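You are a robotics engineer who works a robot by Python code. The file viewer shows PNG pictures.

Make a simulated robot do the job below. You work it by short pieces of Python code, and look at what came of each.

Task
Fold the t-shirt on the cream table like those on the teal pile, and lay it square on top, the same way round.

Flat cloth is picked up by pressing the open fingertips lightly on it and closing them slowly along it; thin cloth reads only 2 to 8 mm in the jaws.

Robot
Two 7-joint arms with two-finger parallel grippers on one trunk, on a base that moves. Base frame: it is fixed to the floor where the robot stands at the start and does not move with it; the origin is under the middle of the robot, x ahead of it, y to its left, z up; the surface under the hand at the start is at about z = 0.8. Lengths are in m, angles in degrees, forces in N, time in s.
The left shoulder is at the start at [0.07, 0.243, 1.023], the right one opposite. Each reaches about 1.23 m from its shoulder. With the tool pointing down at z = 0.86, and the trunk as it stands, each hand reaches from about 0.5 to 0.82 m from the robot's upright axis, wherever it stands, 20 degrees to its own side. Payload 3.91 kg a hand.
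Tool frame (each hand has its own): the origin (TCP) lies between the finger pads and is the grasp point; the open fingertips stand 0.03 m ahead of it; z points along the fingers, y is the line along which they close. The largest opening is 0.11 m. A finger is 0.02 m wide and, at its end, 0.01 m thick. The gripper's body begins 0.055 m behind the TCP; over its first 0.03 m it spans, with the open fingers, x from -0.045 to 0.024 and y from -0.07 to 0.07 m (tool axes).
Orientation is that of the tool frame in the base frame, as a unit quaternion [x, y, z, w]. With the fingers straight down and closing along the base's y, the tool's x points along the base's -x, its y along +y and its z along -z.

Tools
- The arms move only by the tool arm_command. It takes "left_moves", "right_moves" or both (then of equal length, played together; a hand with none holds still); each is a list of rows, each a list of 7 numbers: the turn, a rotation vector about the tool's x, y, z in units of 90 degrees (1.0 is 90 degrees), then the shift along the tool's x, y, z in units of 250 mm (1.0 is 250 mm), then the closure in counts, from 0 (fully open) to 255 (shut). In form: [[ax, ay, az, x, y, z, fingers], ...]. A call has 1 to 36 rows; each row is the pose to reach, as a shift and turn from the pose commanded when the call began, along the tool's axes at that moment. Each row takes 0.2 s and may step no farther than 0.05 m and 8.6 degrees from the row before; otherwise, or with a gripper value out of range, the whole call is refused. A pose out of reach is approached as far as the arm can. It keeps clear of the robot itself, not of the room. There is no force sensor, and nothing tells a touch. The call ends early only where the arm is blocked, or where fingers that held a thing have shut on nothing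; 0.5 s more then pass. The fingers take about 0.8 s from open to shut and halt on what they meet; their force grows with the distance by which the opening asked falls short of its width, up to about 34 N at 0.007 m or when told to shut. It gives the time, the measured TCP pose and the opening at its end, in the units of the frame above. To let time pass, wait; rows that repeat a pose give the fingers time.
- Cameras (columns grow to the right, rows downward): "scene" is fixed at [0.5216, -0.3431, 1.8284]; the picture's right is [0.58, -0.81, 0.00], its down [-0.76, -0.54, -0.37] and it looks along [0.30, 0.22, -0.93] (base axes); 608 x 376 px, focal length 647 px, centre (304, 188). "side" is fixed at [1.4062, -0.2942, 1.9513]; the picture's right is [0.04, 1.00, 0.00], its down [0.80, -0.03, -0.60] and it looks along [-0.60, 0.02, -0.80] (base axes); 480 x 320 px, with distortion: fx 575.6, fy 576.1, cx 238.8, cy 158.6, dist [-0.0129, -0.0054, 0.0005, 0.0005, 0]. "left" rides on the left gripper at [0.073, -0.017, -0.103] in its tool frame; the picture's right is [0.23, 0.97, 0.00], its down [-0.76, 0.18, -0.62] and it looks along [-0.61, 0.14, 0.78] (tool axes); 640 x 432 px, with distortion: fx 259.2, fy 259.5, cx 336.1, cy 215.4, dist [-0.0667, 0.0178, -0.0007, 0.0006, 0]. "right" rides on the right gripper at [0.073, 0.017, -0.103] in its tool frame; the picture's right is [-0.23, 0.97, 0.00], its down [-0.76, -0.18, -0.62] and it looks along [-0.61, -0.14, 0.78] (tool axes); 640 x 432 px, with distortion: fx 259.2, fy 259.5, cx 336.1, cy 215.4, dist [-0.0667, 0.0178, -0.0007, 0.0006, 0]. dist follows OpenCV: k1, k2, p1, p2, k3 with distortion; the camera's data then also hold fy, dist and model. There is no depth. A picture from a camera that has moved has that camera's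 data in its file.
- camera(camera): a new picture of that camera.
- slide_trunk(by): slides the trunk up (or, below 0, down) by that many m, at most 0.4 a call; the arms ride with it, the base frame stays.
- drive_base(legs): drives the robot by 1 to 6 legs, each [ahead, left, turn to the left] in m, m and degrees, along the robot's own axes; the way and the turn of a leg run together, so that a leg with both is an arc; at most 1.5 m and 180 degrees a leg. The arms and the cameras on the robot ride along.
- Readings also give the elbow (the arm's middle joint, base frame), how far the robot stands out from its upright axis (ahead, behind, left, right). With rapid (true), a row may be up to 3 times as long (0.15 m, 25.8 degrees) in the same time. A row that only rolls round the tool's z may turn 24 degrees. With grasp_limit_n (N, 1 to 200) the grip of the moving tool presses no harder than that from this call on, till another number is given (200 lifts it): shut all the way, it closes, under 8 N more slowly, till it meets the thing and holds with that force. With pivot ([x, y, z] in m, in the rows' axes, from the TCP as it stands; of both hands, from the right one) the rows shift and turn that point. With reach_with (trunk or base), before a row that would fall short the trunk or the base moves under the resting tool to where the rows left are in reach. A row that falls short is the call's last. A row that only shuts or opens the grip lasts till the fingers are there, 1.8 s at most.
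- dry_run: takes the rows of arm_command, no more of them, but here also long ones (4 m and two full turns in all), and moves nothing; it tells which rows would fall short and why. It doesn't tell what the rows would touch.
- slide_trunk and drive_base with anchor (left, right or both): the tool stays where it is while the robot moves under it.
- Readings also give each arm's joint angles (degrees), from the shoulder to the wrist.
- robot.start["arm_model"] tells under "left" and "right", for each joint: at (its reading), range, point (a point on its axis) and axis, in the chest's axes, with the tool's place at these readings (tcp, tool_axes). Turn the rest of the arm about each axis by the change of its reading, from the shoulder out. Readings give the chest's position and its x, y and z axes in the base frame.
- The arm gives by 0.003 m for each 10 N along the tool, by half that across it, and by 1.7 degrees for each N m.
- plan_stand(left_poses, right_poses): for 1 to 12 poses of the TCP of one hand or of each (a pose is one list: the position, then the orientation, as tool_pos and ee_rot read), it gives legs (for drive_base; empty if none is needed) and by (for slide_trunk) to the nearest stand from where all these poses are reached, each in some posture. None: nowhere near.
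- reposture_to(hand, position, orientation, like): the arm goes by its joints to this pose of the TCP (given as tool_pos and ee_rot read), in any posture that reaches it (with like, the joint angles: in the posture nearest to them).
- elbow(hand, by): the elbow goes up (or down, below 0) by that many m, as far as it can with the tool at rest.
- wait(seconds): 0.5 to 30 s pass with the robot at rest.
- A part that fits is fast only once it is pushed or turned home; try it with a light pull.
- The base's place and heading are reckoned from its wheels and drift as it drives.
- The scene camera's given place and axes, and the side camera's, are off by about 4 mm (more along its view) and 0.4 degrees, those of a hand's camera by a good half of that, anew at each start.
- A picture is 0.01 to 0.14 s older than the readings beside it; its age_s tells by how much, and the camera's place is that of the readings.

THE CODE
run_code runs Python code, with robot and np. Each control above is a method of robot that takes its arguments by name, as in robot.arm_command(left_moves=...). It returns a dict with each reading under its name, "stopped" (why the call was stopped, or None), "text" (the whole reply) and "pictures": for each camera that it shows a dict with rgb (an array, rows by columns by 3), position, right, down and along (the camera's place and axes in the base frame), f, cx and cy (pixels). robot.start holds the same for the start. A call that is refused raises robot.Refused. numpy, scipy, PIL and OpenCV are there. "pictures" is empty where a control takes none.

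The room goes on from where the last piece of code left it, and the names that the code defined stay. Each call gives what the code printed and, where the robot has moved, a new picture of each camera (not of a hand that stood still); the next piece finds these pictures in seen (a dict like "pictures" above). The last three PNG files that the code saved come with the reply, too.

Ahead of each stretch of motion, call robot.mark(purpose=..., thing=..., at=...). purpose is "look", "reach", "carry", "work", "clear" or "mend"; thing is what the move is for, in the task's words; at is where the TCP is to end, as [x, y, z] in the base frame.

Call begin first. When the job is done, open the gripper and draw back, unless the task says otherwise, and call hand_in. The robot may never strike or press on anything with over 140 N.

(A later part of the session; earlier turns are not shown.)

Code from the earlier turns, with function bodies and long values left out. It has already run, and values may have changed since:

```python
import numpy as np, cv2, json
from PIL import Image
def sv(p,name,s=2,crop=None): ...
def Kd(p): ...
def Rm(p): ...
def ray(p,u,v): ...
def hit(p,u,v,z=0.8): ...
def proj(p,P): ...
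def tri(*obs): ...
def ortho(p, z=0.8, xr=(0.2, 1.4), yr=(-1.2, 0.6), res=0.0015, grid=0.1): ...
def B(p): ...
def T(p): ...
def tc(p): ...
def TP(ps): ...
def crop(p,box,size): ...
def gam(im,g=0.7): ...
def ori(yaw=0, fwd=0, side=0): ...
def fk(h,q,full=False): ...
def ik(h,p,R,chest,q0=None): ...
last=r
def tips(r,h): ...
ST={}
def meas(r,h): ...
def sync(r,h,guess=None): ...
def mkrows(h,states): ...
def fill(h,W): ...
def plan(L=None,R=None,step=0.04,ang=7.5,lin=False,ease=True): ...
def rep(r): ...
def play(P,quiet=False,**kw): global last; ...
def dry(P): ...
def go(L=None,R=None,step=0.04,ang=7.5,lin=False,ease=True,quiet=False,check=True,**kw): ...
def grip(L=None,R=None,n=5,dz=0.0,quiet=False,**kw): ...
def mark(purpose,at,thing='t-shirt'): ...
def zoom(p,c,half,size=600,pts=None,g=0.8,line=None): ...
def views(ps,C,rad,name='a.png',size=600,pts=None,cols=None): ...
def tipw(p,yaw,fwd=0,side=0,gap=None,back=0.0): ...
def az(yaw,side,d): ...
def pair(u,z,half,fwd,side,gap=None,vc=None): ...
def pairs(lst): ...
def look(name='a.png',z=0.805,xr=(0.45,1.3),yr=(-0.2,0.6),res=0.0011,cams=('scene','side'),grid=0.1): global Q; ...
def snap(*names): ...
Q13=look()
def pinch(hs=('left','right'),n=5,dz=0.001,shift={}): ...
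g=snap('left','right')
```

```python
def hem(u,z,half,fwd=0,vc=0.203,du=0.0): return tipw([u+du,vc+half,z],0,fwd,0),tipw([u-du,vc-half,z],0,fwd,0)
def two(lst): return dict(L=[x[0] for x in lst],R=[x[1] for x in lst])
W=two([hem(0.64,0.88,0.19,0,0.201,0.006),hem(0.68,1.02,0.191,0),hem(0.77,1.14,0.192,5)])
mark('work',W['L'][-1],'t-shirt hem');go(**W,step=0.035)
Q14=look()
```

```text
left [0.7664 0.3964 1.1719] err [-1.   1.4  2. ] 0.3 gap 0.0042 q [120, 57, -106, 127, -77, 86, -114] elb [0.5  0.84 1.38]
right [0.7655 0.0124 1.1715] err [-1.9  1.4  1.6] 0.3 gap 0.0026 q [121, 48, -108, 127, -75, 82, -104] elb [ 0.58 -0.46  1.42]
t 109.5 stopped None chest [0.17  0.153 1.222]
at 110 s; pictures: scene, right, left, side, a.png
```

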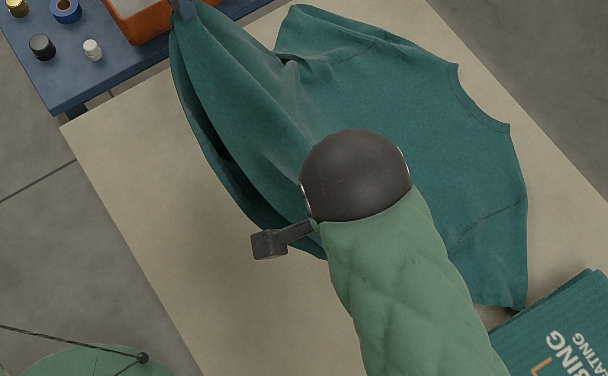

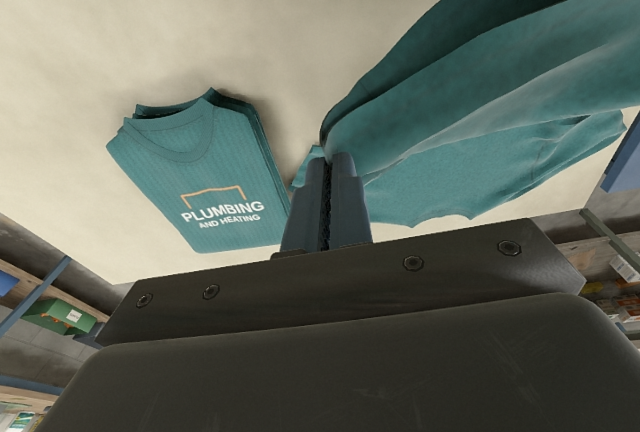

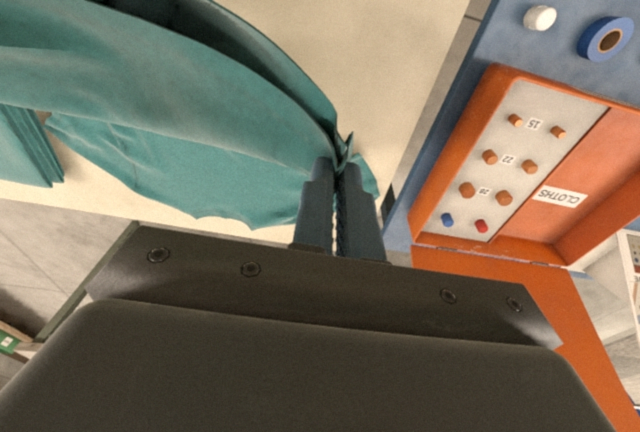

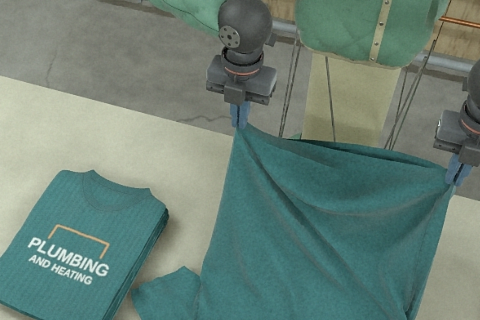

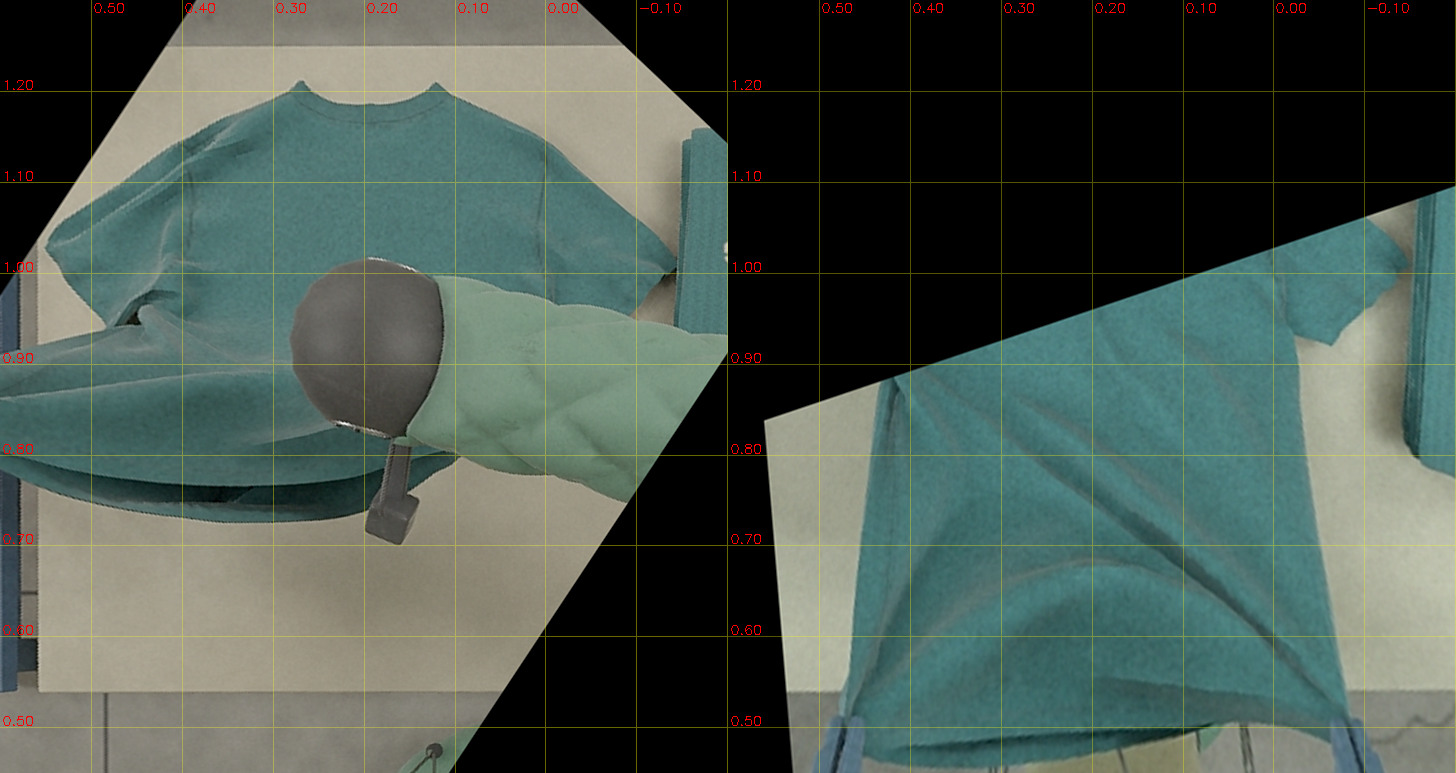

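```python
W=two([hem(0.67,1.03,0.194,-5,0.205),hem(0.595,0.90,0.195,-15,0.206),hem(0.545,0.818,0.195,-22,0.206)])
mark('work',W['L'][-1],'t-shirt hem');go(**W,step=0.03)
Q15=look()
```

```text
left [0.5549 0.4017 0.847 ] err [-1.4  0.7  1.2] 0.3 gap 0.0042 q [95, 59, -126, 139, -90, 72, -106] elb [0.52 0.85 1.23]
right [0.5551 0.0118 0.847 ] err [-1.1  0.8  1.2] 0.3 gap 0.0026 q [95, 45, -125, 138, -89, 66, -92] elb [ 0.64 -0.44  1.24]
t 113.5 stopped None chest [0.17  0.153 1.221]
at 114 s; pictures: scene, right, left, side, a.png
```

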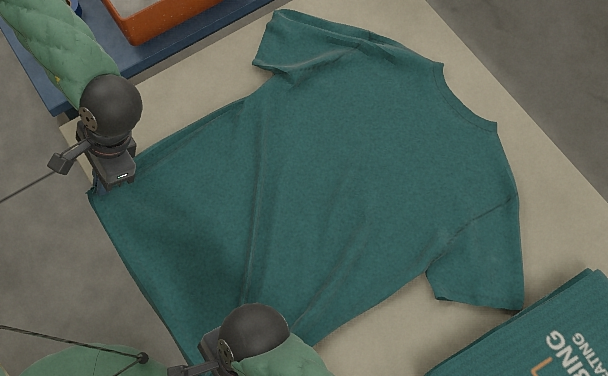

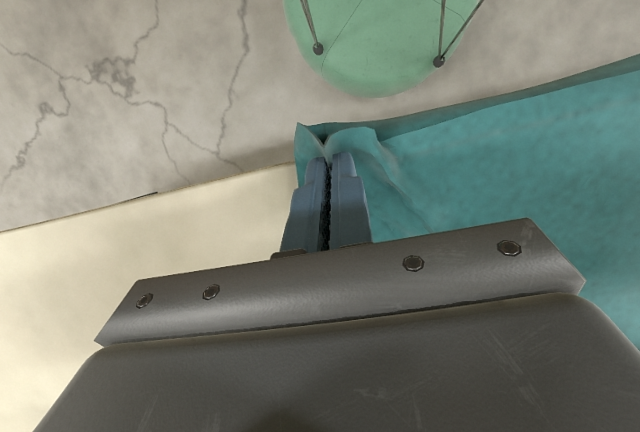

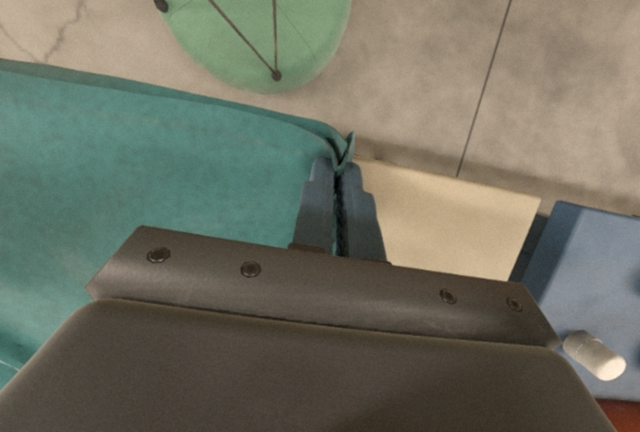

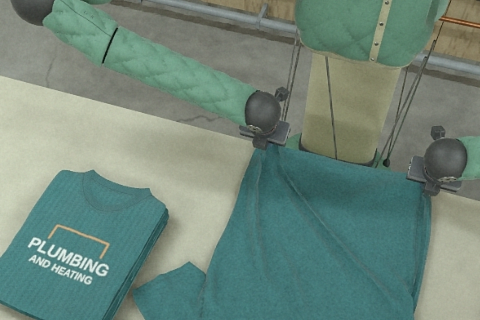

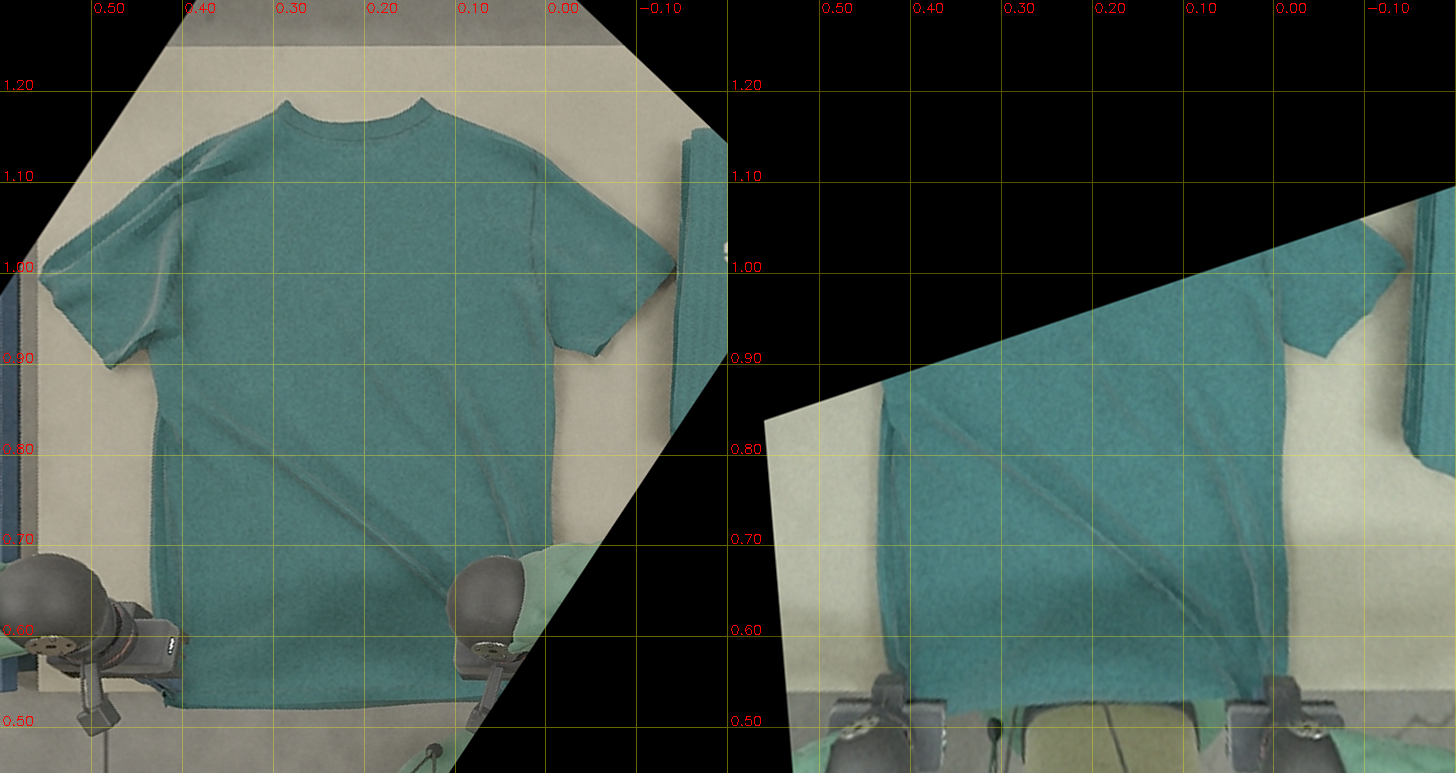

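```python
mark('clear',ST['left'],'t-shirt hem')
go(L=[tipw([0.545,0.418,0.81],0,-22,0,0.036)],step=0.01,quiet=True)
mark('reach',tipw([0.998,-0.10,0.803],0),'t-shirt right sleeve')
go(L=[tipw([0.565,0.42,0.88],0,-20,0),tipw([0.82,0.22,0.93],0,-5,0),tipw([0.995,-0.095,0.875],0,0,0)])
Q16=look()
Image.fromarray(ortho(Q16['left'],z=0.806,xr=(0.9,1.2),yr=(-0.25,0.1),res=0.0004,grid=0.05)).save('b.png')
```

```text
left [ 0.9951 -0.0955  0.9079] err [ 0.1 -0.5  2.9] 0.4 gap 0.0354 q [92, -3, -106, 66, -82, 75, -113] elb [0.76 0.34 1.23]
right [0.5553 0.0102 0.8473] err [-0.9 -0.8  1.5] 0.4 gap 0.0026 q [95, 45, -125, 139, -89, 66, -91] elb [ 0.65 -0.44  1.24]
t 119.9 stopped None chest [0.172 0.148 1.223]
at 120 s; pictures: scene, left, side, a.png, b.png
```

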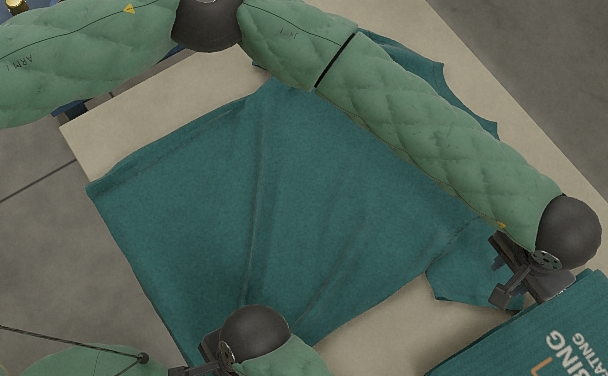

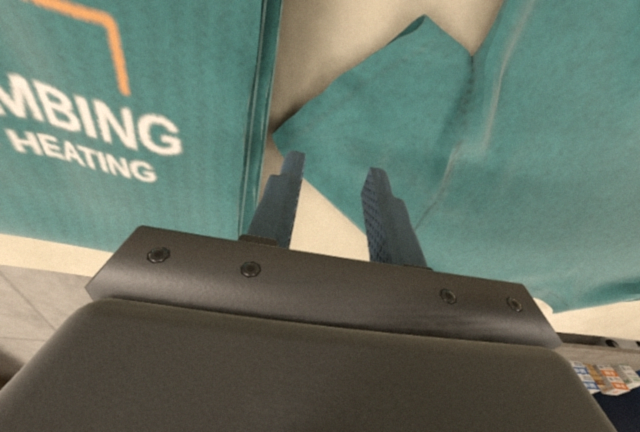

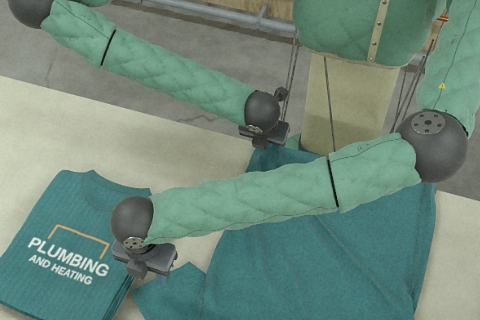

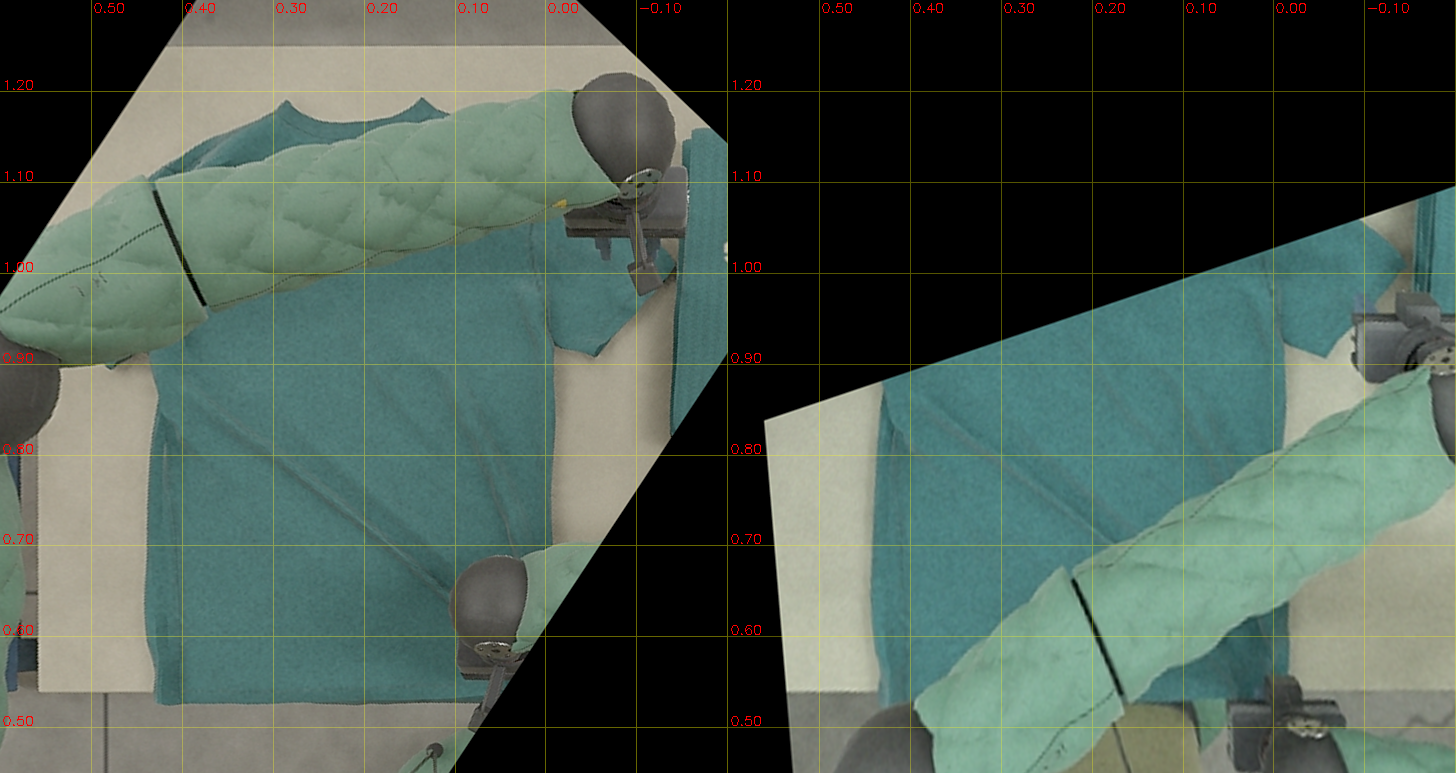

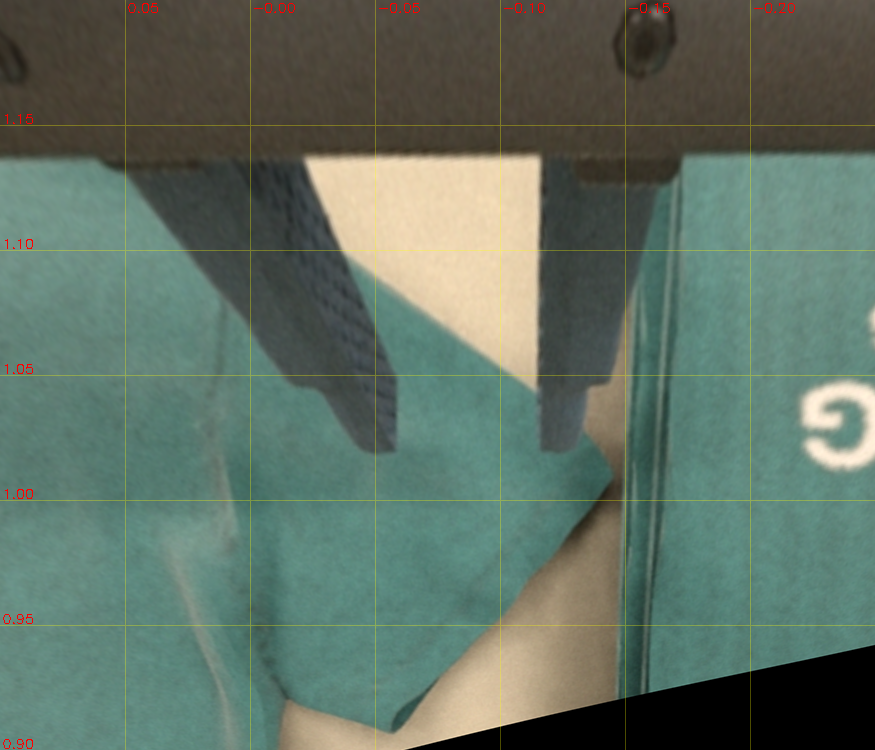

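```python
go(L=[tipw([1.011,-0.099,0.799],0,0,0,0.036)],step=0.02)
pinch(('left',),shift={'left':[0,0.016]})
assert last['left_finger_gap']>0.002
def arc(u,vf,d,sg,th,z0=0.804,z1=0.822,k=0.88):
    t=np.radians(th);return [u,vf-sg*d*np.cos(t),z0+(z1-z0)*th/180+k*d*np.sin(t)]
ths=[25,55,90,125,155,172]
WL=[tipw(arc(1.011,0.07,0.155,1,t),0,0,-35*t/172) for t in ths]
WR=[tipw(arc(0.545,0.07,0.06,1,t,0.815,0.82,0.85),0,-22,-28*t/172) for t in ths]
mark('work',WL[-1],'t-shirt right side')
go(L=WL,R=WR,step=0.028)
Q17=look()
```

```text
left [ 1.0111 -0.0999  0.8326] err [ 0.1 -0.9  3.6] 0.3 gap 0.0354 q [86, -6, -108, 60, -84, 72, -116] elb [0.76 0.32 1.18]
right [0.5552 0.01   0.8474] err [-1.1 -1.   1.6] 0.4 gap 0.0026 q [95, 45, -125, 139, -89, 66, -91] elb [ 0.65 -0.44  1.24]
t 121.4 stopped None chest [0.172 0.148 1.223]
left [ 1.0104 -0.0827  0.8334] err [-0.6  0.3  3.4] 0.4 gap 0.0022 q [87, -4, -109, 62, -84, 71, -115] elb [0.76 0.33 1.18]
right [0.5554 0.0099 0.8475] err [-0.8 -1.1  1.7] 0.4 gap 0.0026 q [95, 45, -125, 138, -89, 66, -91] elb [ 0.65 -0.44  1.24]
t 123.5 stopped None chest [0.172 0.148 1.224]
left [1.0105 0.2416 0.8673] err [-0.5  0.9  2.5] 0.2 gap 0.002 q [79, 37, -94, 88, -72, 53, -140] elb [0.66 0.7  1.13]
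right [0.5547 0.1443 0.8526] err [-1.1  1.1  1.3] 0.3 gap 0.0026 q [95, 14, -122, 126, -74, 81, -74] elb [ 0.77 -0.18  1.25]
t 128.2 stopped None chest [0.173 0.155 1.223]
at 129 s; pictures: scene, right, left, side, a.png
```

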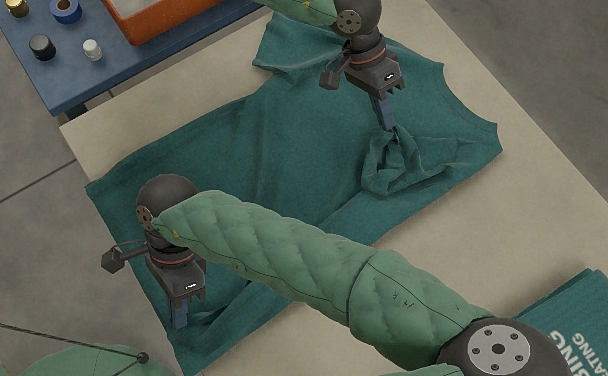

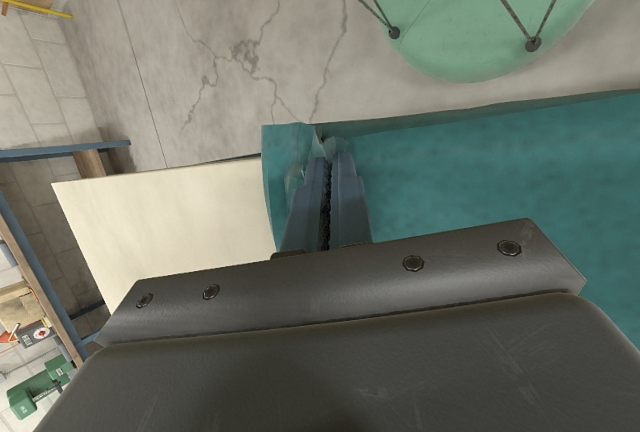

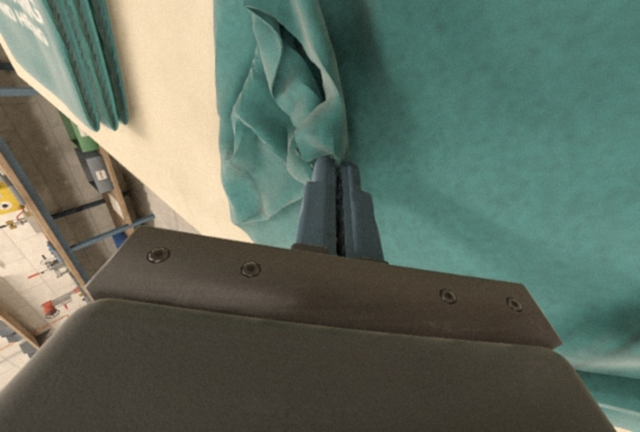

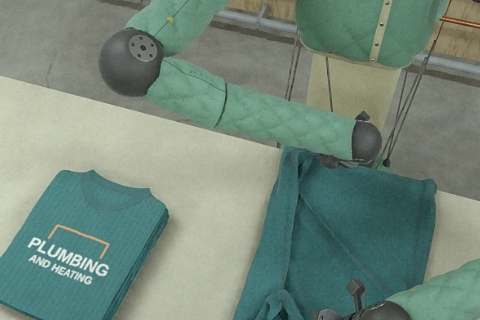

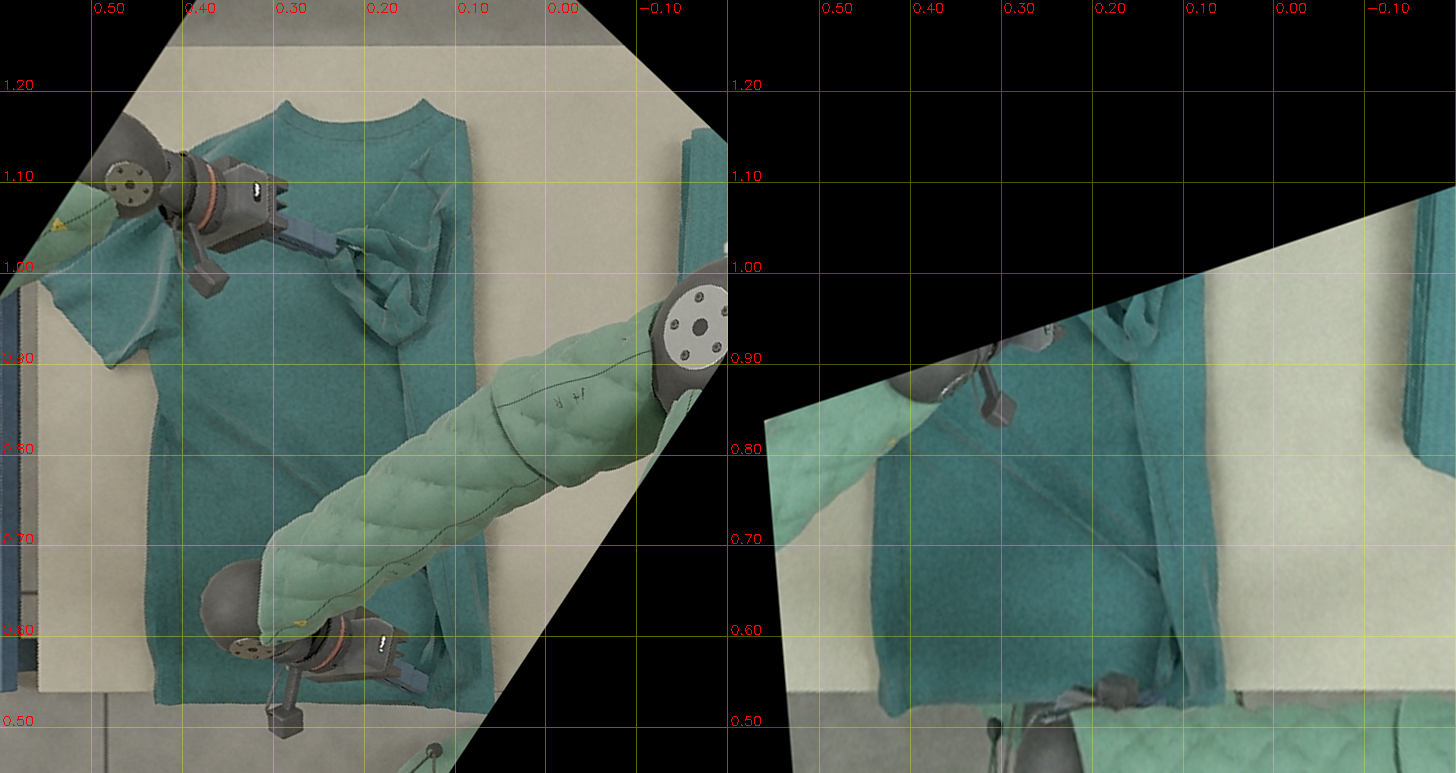

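```python
go(L=[tipw([1.011,0.222,0.818],0,0,-35)],R=[tipw([0.543,0.158,0.817],0,-22,-30)],step=0.015,quiet=True)
mark('clear',ST['left'],'t-shirt right side')
go(L=[tipw([1.011,0.232,0.822],0,0,-35,0.025),tipw([1.01,0.27,0.85],0,0,-30,0.036),tipw([1.0,0.25,0.90],25,0,-10,0.036)],
   R=[tipw([0.543,0.168,0.821],0,-22,-30,0.025),tipw([0.545,0.21,0.85],0,-22,-25,0.036),tipw([0.555,0.34,0.89],0,-22,-5,0.036)],step=0.03)
Q18=look()
Image.fromarray(np.hstack([zoom(Q18['scene'],(420,160),70,700,g=0.7),zoom(Q18['left'],(270,120),130,700)])).save('b.png')
```

```text
left [0.9997 0.2562 0.9324] err [-0.3  1.   2.9] 0.1 gap 0.0354 q [93, 34, -105, 92, -83, 68, -100] elb [0.69 0.67 1.24]
right [0.5651 0.3439 0.9188] err [-1.2  1.4  1.1] 0.2 gap 0.0356 q [93, 6, -107, 117, -72, 72, -74] elb [ 0.78 -0.1   1.24]
t 135.4 stopped None chest [0.173 0.155 1.224]
at 135 s; pictures: scene, right, left, side, a.png, b.png
```

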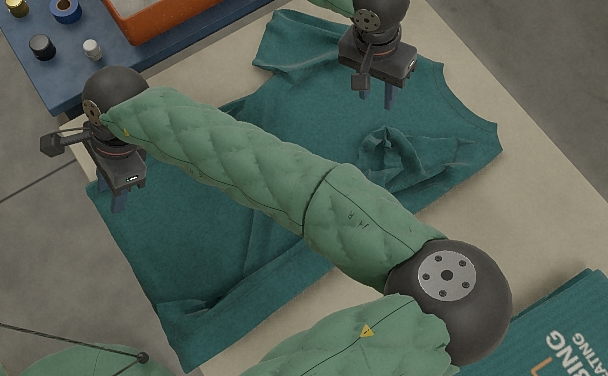

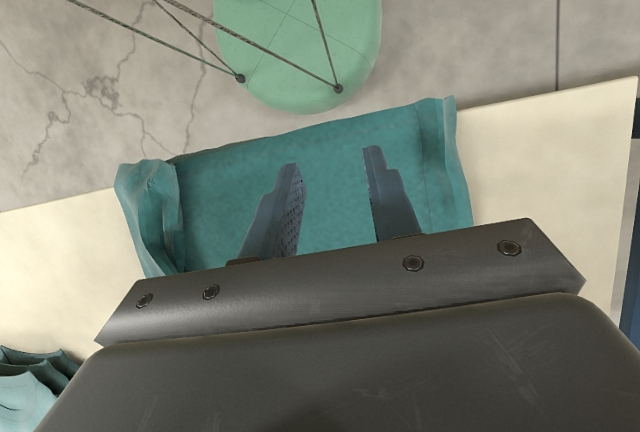

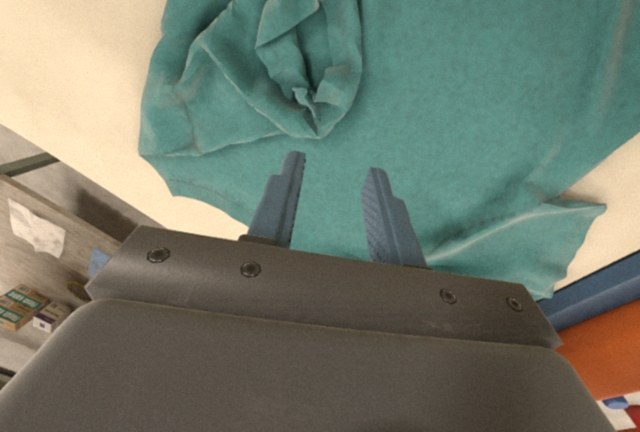

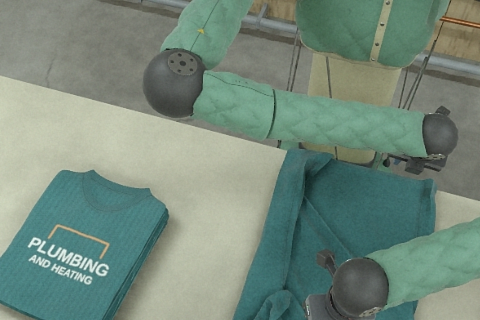

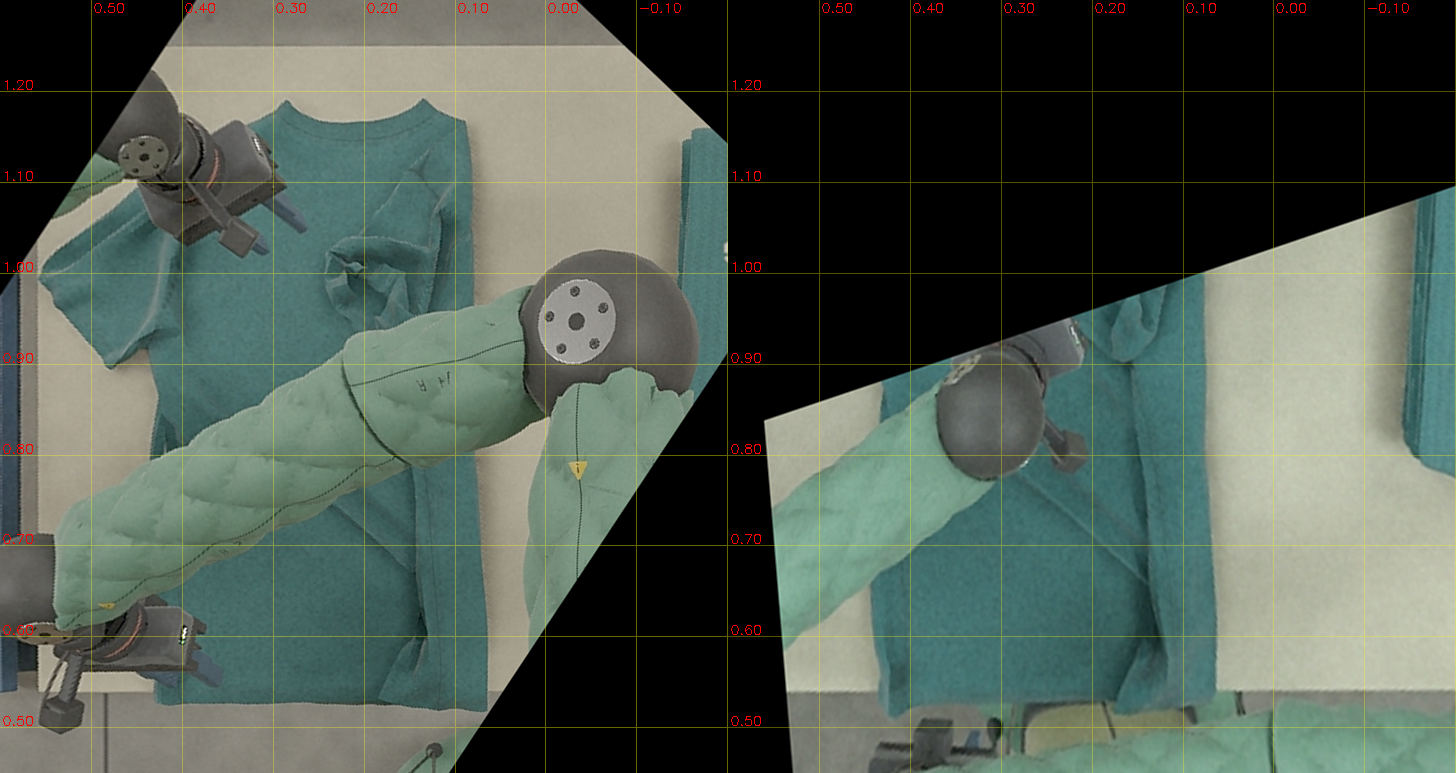

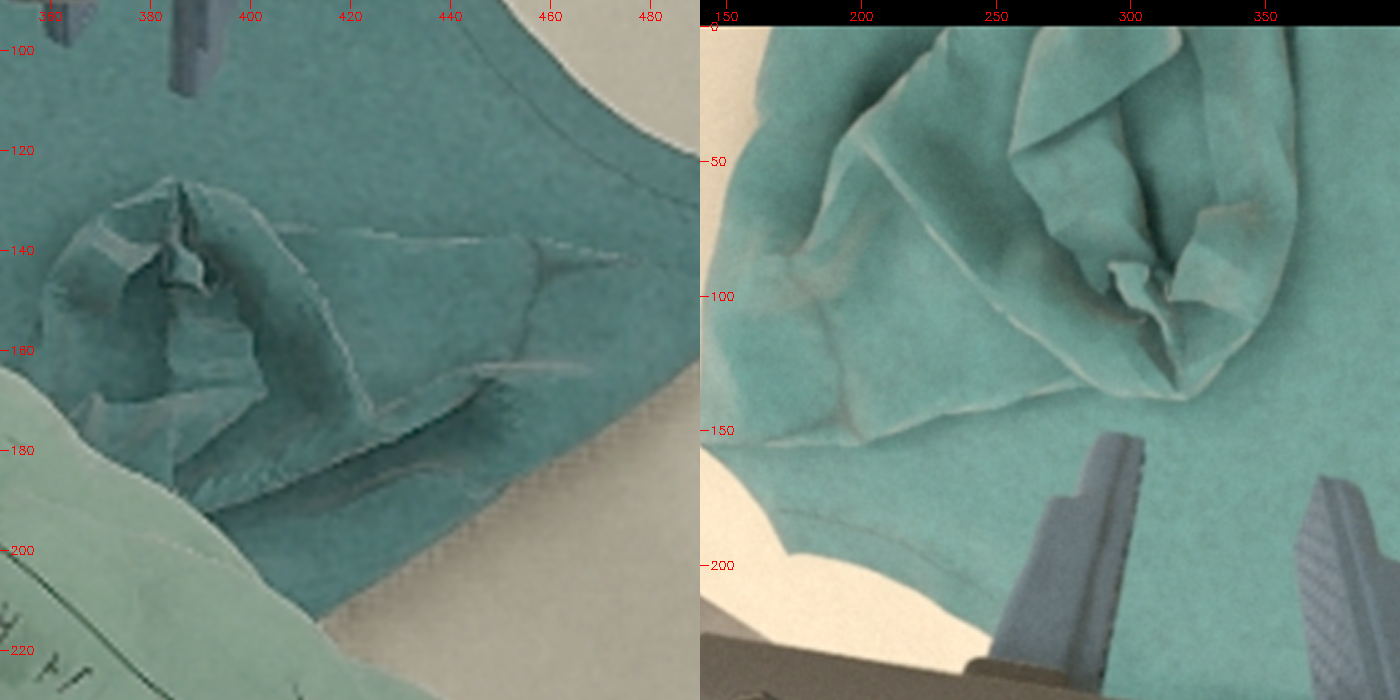

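```python
for s,l in[((403,168),(256,47)),((392,148),(293,88)),((425,172),(199,40)),((385,126),(319,137)),((369,169),(318,8)),((368,134),(347,68)),((457,141),(194,147))]:
    print(s,tri((Q18['scene'],*s),(Q18['left'],*l)))
views([Q18['scene'],Q18['left'],Q18['side'],Q17['scene'],Q17['left'],Q17['side']],[0.98,0.18,0.825],0.1,size=520,cols=3)
```

```text
(403, 168) (array([0.9943, 0.1523, 0.8204]), [0.0009, 0.0009])
(392, 148) (array([0.9998, 0.1921, 0.8233]), [0.0012, 0.0012])
(425, 172) (array([1.0132, 0.1213, 0.838 ]), [0.0015, 0.0015])
(385, 126) (array([1.0153, 0.232 , 0.8257]), [0.0002, 0.0002])
(369, 169) (array([0.9437, 0.1795, 0.8297]), [0.0008, 0.0008])
(368, 134) (array([0.9584, 0.2182, 0.8795]), [0.0036, 0.0036])
(457, 141) (array([1.1054, 0.1423, 0.8188]), [0.0007, 0.0007])
at 135 s; pictures: a.png
```

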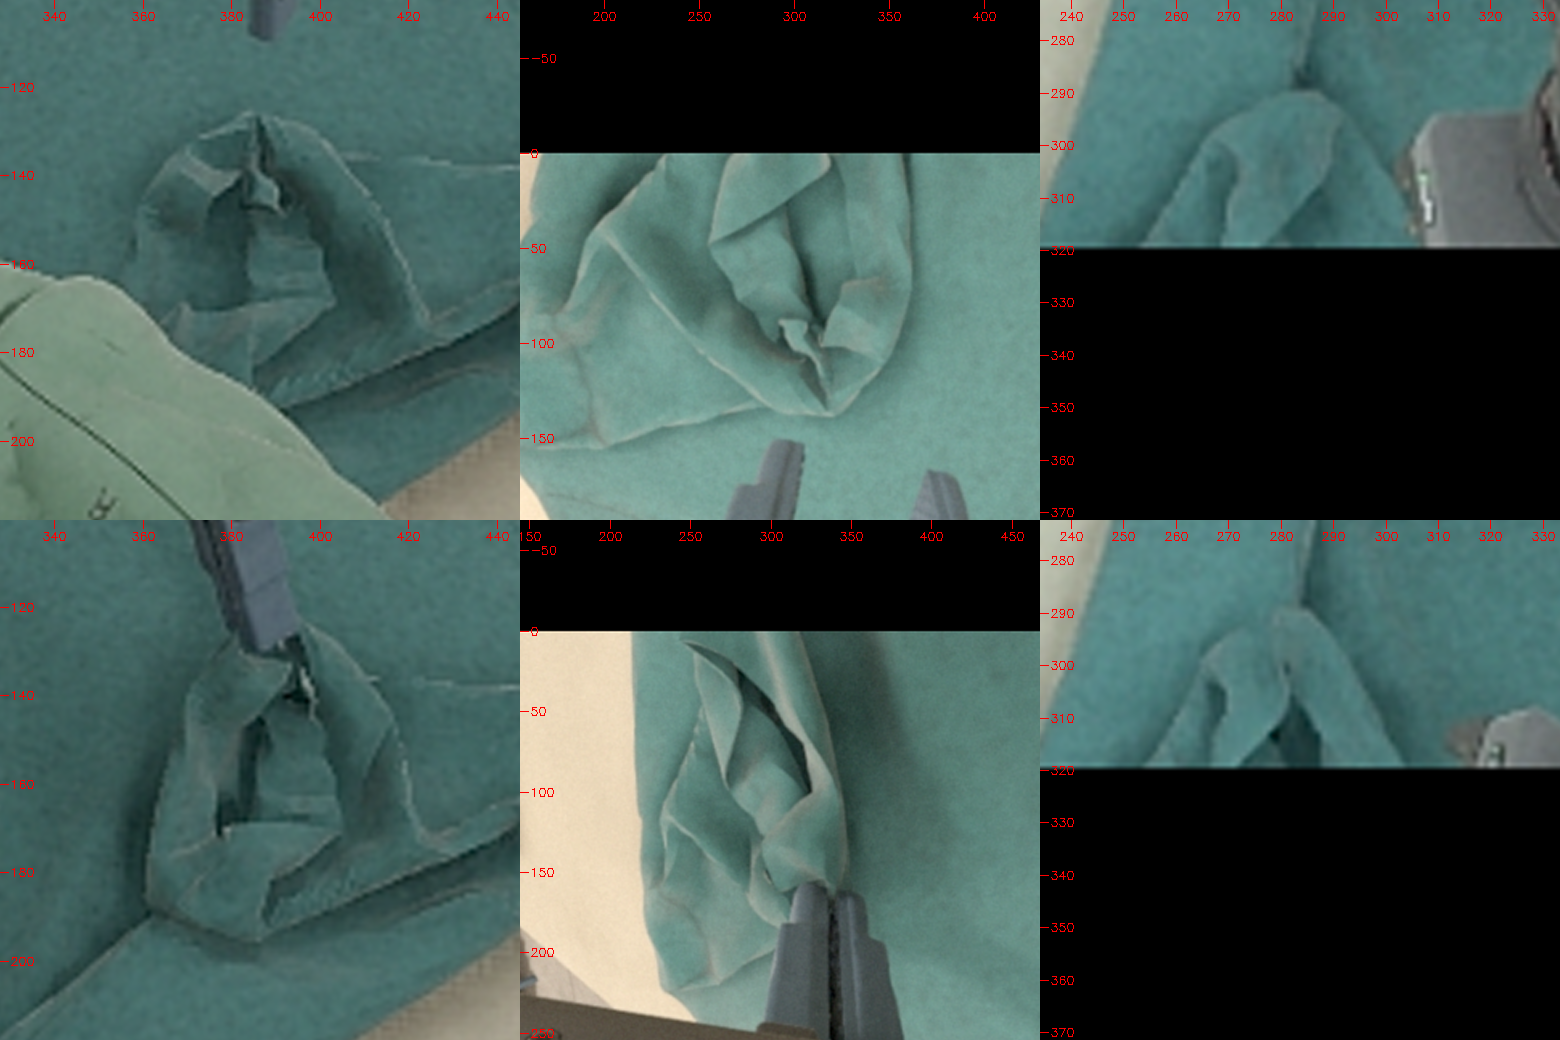

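```python
mark('mend',tipw([0.98,0.162,0.812],10),'t-shirt right sleeve')
go(L=[tipw([0.982,0.17,0.86],12,0,-3,0.045),tipw([0.98,0.162,0.8115],10,0,0,0.045)],step=0.025)
g=snap('left')
pinch(('left',),dz=0.0)
g2=snap('left','scene')
Image.fromarray(np.hstack([zoom(g['left'],(335,130),130,600),zoom(g2['left'],(335,130),130,600),zoom(g2['scene'],(400,160),70,600,g=0.7)])).save('a.png')
```

```text
left [0.9794 0.1616 0.8442] err [-0.6 -0.4  2.7] 0.2 gap 0.0444 q [90, 21, -109, 88, -90, 70, -105] elb [0.74 0.57 1.21]
right [0.5654 0.3442 0.9185] err [-0.8  1.6  0.8] 0.3 gap 0.0356 q [92, 6, -107, 117, -72, 72, -74] elb [ 0.78 -0.1   1.24]
t 137.3 stopped None chest [0.173 0.155 1.227]
left [0.9797 0.1623 0.8443] err [-0.3  0.3  2.8] 0.2 gap 0.0033 q [90, 22, -109, 88, -90, 70, -104] elb [0.74 0.57 1.21]
right [0.5656 0.344  0.9185] err [-0.6  1.5  0.8] 0.3 gap 0.0356 q [92, 6, -107, 117, -72, 72, -74] elb [ 0.78 -0.1   1.24]
t 139.2 stopped None chest [0.173 0.154 1.227]
at 139 s; pictures: scene, left, side, a.png
```

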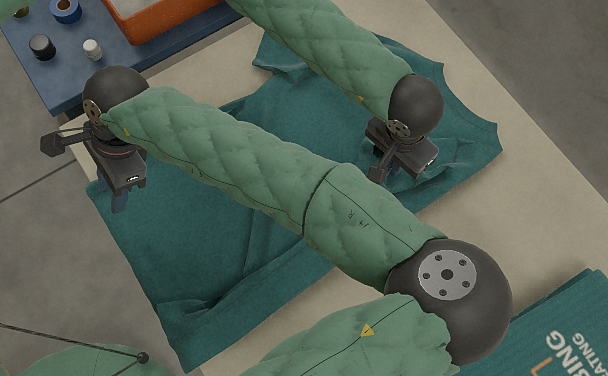

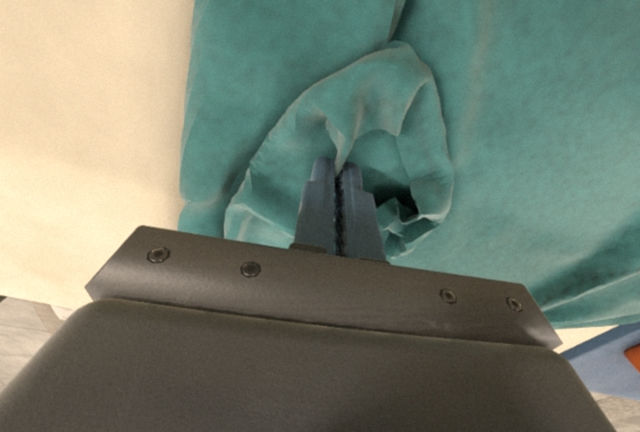

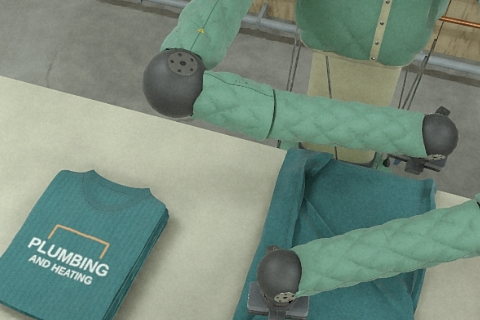

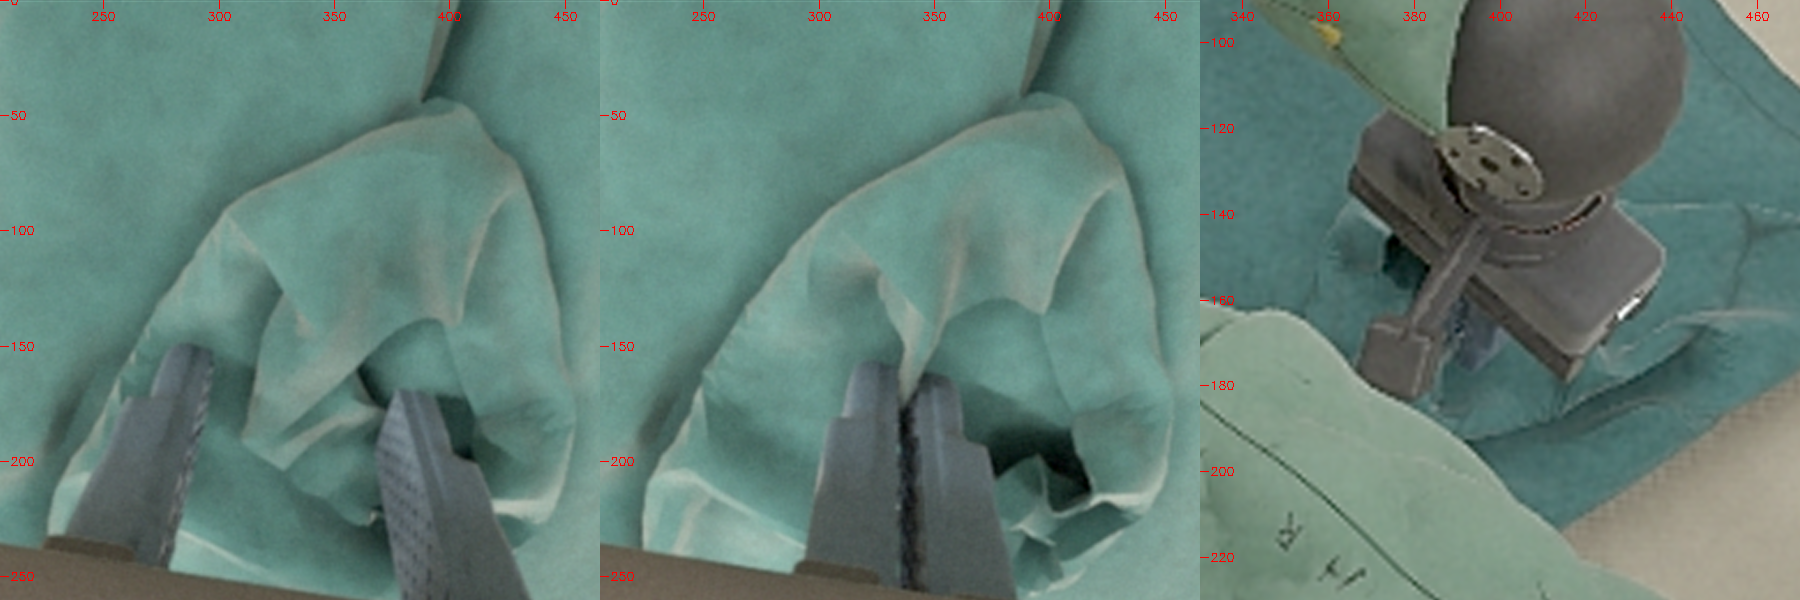

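```python
mark('mend',tipw([0.968,0.25,0.83],20,0,-20),'t-shirt right sleeve')
go(L=[tipw([0.978,0.175,0.875],12,0,-5),tipw([0.972,0.22,0.875],16,0,-14),tipw([0.968,0.25,0.83],20,0,-20)],step=0.025)
Q19=look(xr=(0.8,1.25),yr=(0.0,0.45),res=0.0006,cams=('scene','left'),z=0.81,grid=0.05)
```

```text
left [0.9672 0.2617 0.8603] err [-0.8  1.4  2.1] 0.3 gap 0.0033 q [85, 38, -102, 95, -84, 58, -108] elb [0.66 0.71 1.18]
right [0.5656 0.344  0.9185] err [-0.6  1.5  0.8] 0.3 gap 0.0356 q [92, 6, -107, 117, -72, 72, -74] elb [ 0.78 -0.1   1.24]
t 141.6 stopped None chest [0.173 0.156 1.226]
at 142 s; pictures: scene, left, side, a.png
```

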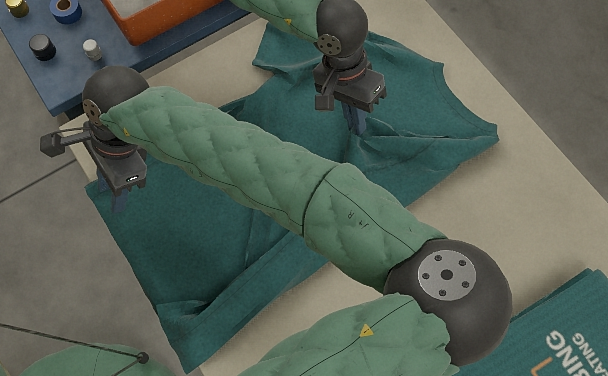

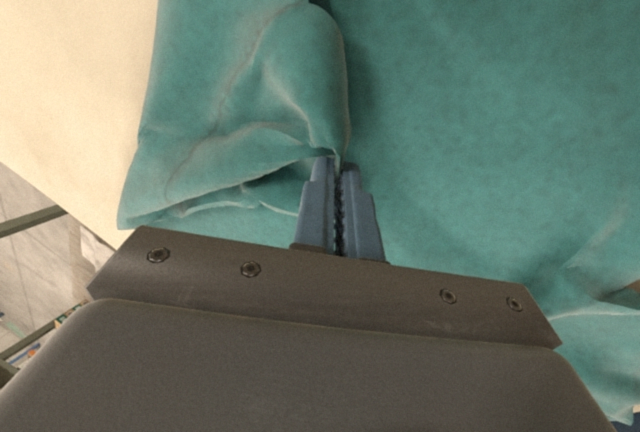

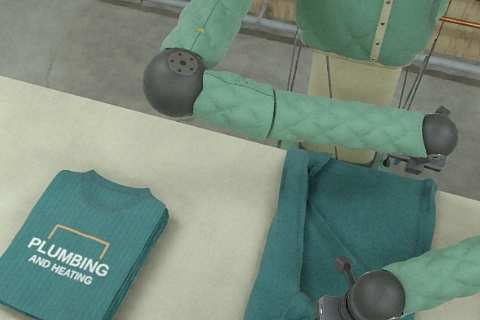

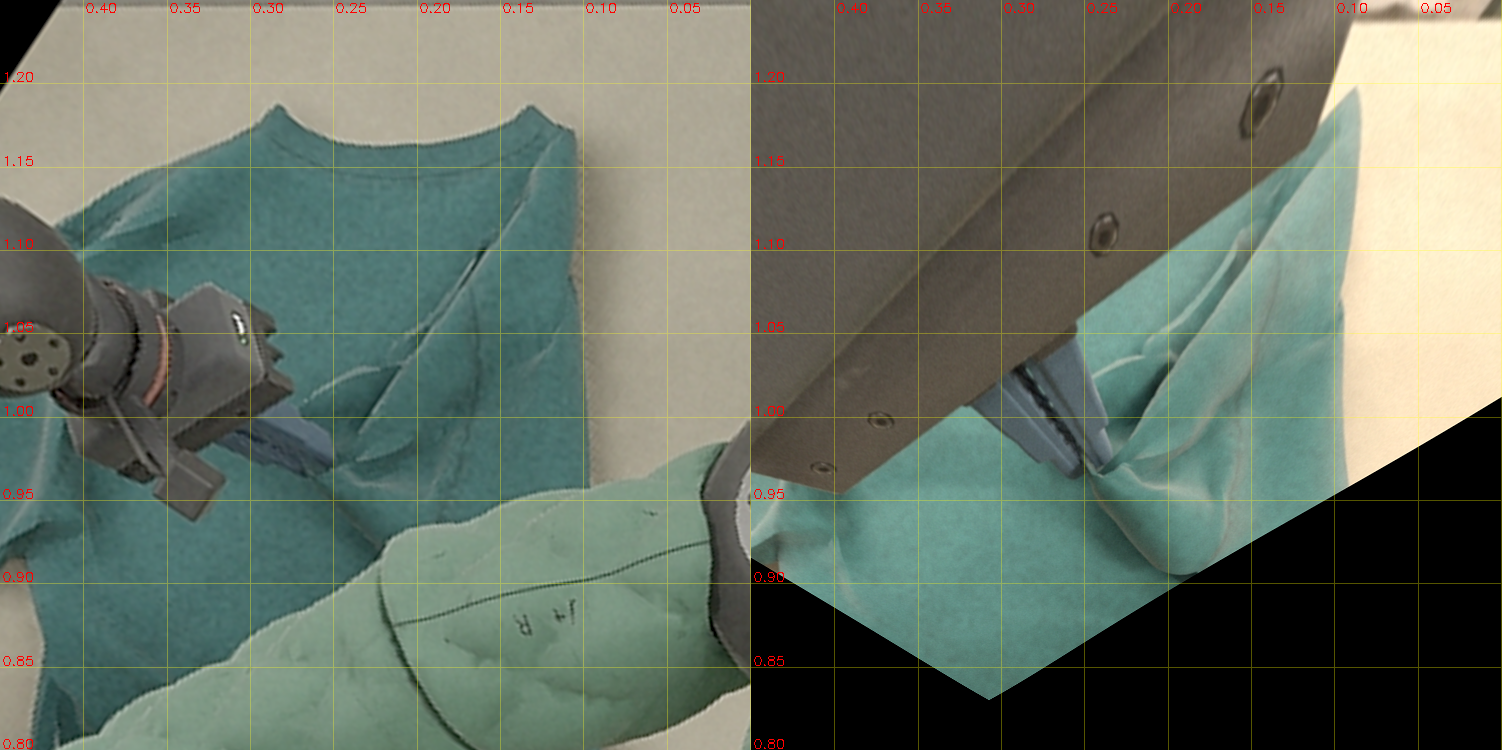

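```python
mark('mend',tipw([0.99,0.208,0.826],15,0,-25),'t-shirt right side')
go(L=[tipw([0.98,0.185,0.895],18,0,-12),tipw([0.99,0.095,0.925],15,0,0),tipw([0.99,0.165,0.885],15,0,-14),tipw([0.99,0.205,0.828],15,0,-25)],step=0.028)
Q20=look(xr=(0.8,1.25),yr=(0.0,0.45),res=0.0006,cams=('scene','left'),z=0.81,grid=0.05)
```

```text
left [0.9895 0.2186 0.8578] err [-0.5  0.9  2.6] 0.2 gap 0.0033 q [82, 34, -99, 91, -81, 56, -115] elb [0.68 0.68 1.16]
right [0.5655 0.3442 0.9184] err [-0.7  1.7  0.7] 0.3 gap 0.0356 q [92, 6, -107, 117, -72, 72, -74] elb [ 0.78 -0.1   1.24]
t 145.4 stopped None chest [0.173 0.156 1.227]
at 145 s; pictures: scene, left, side, a.png
```

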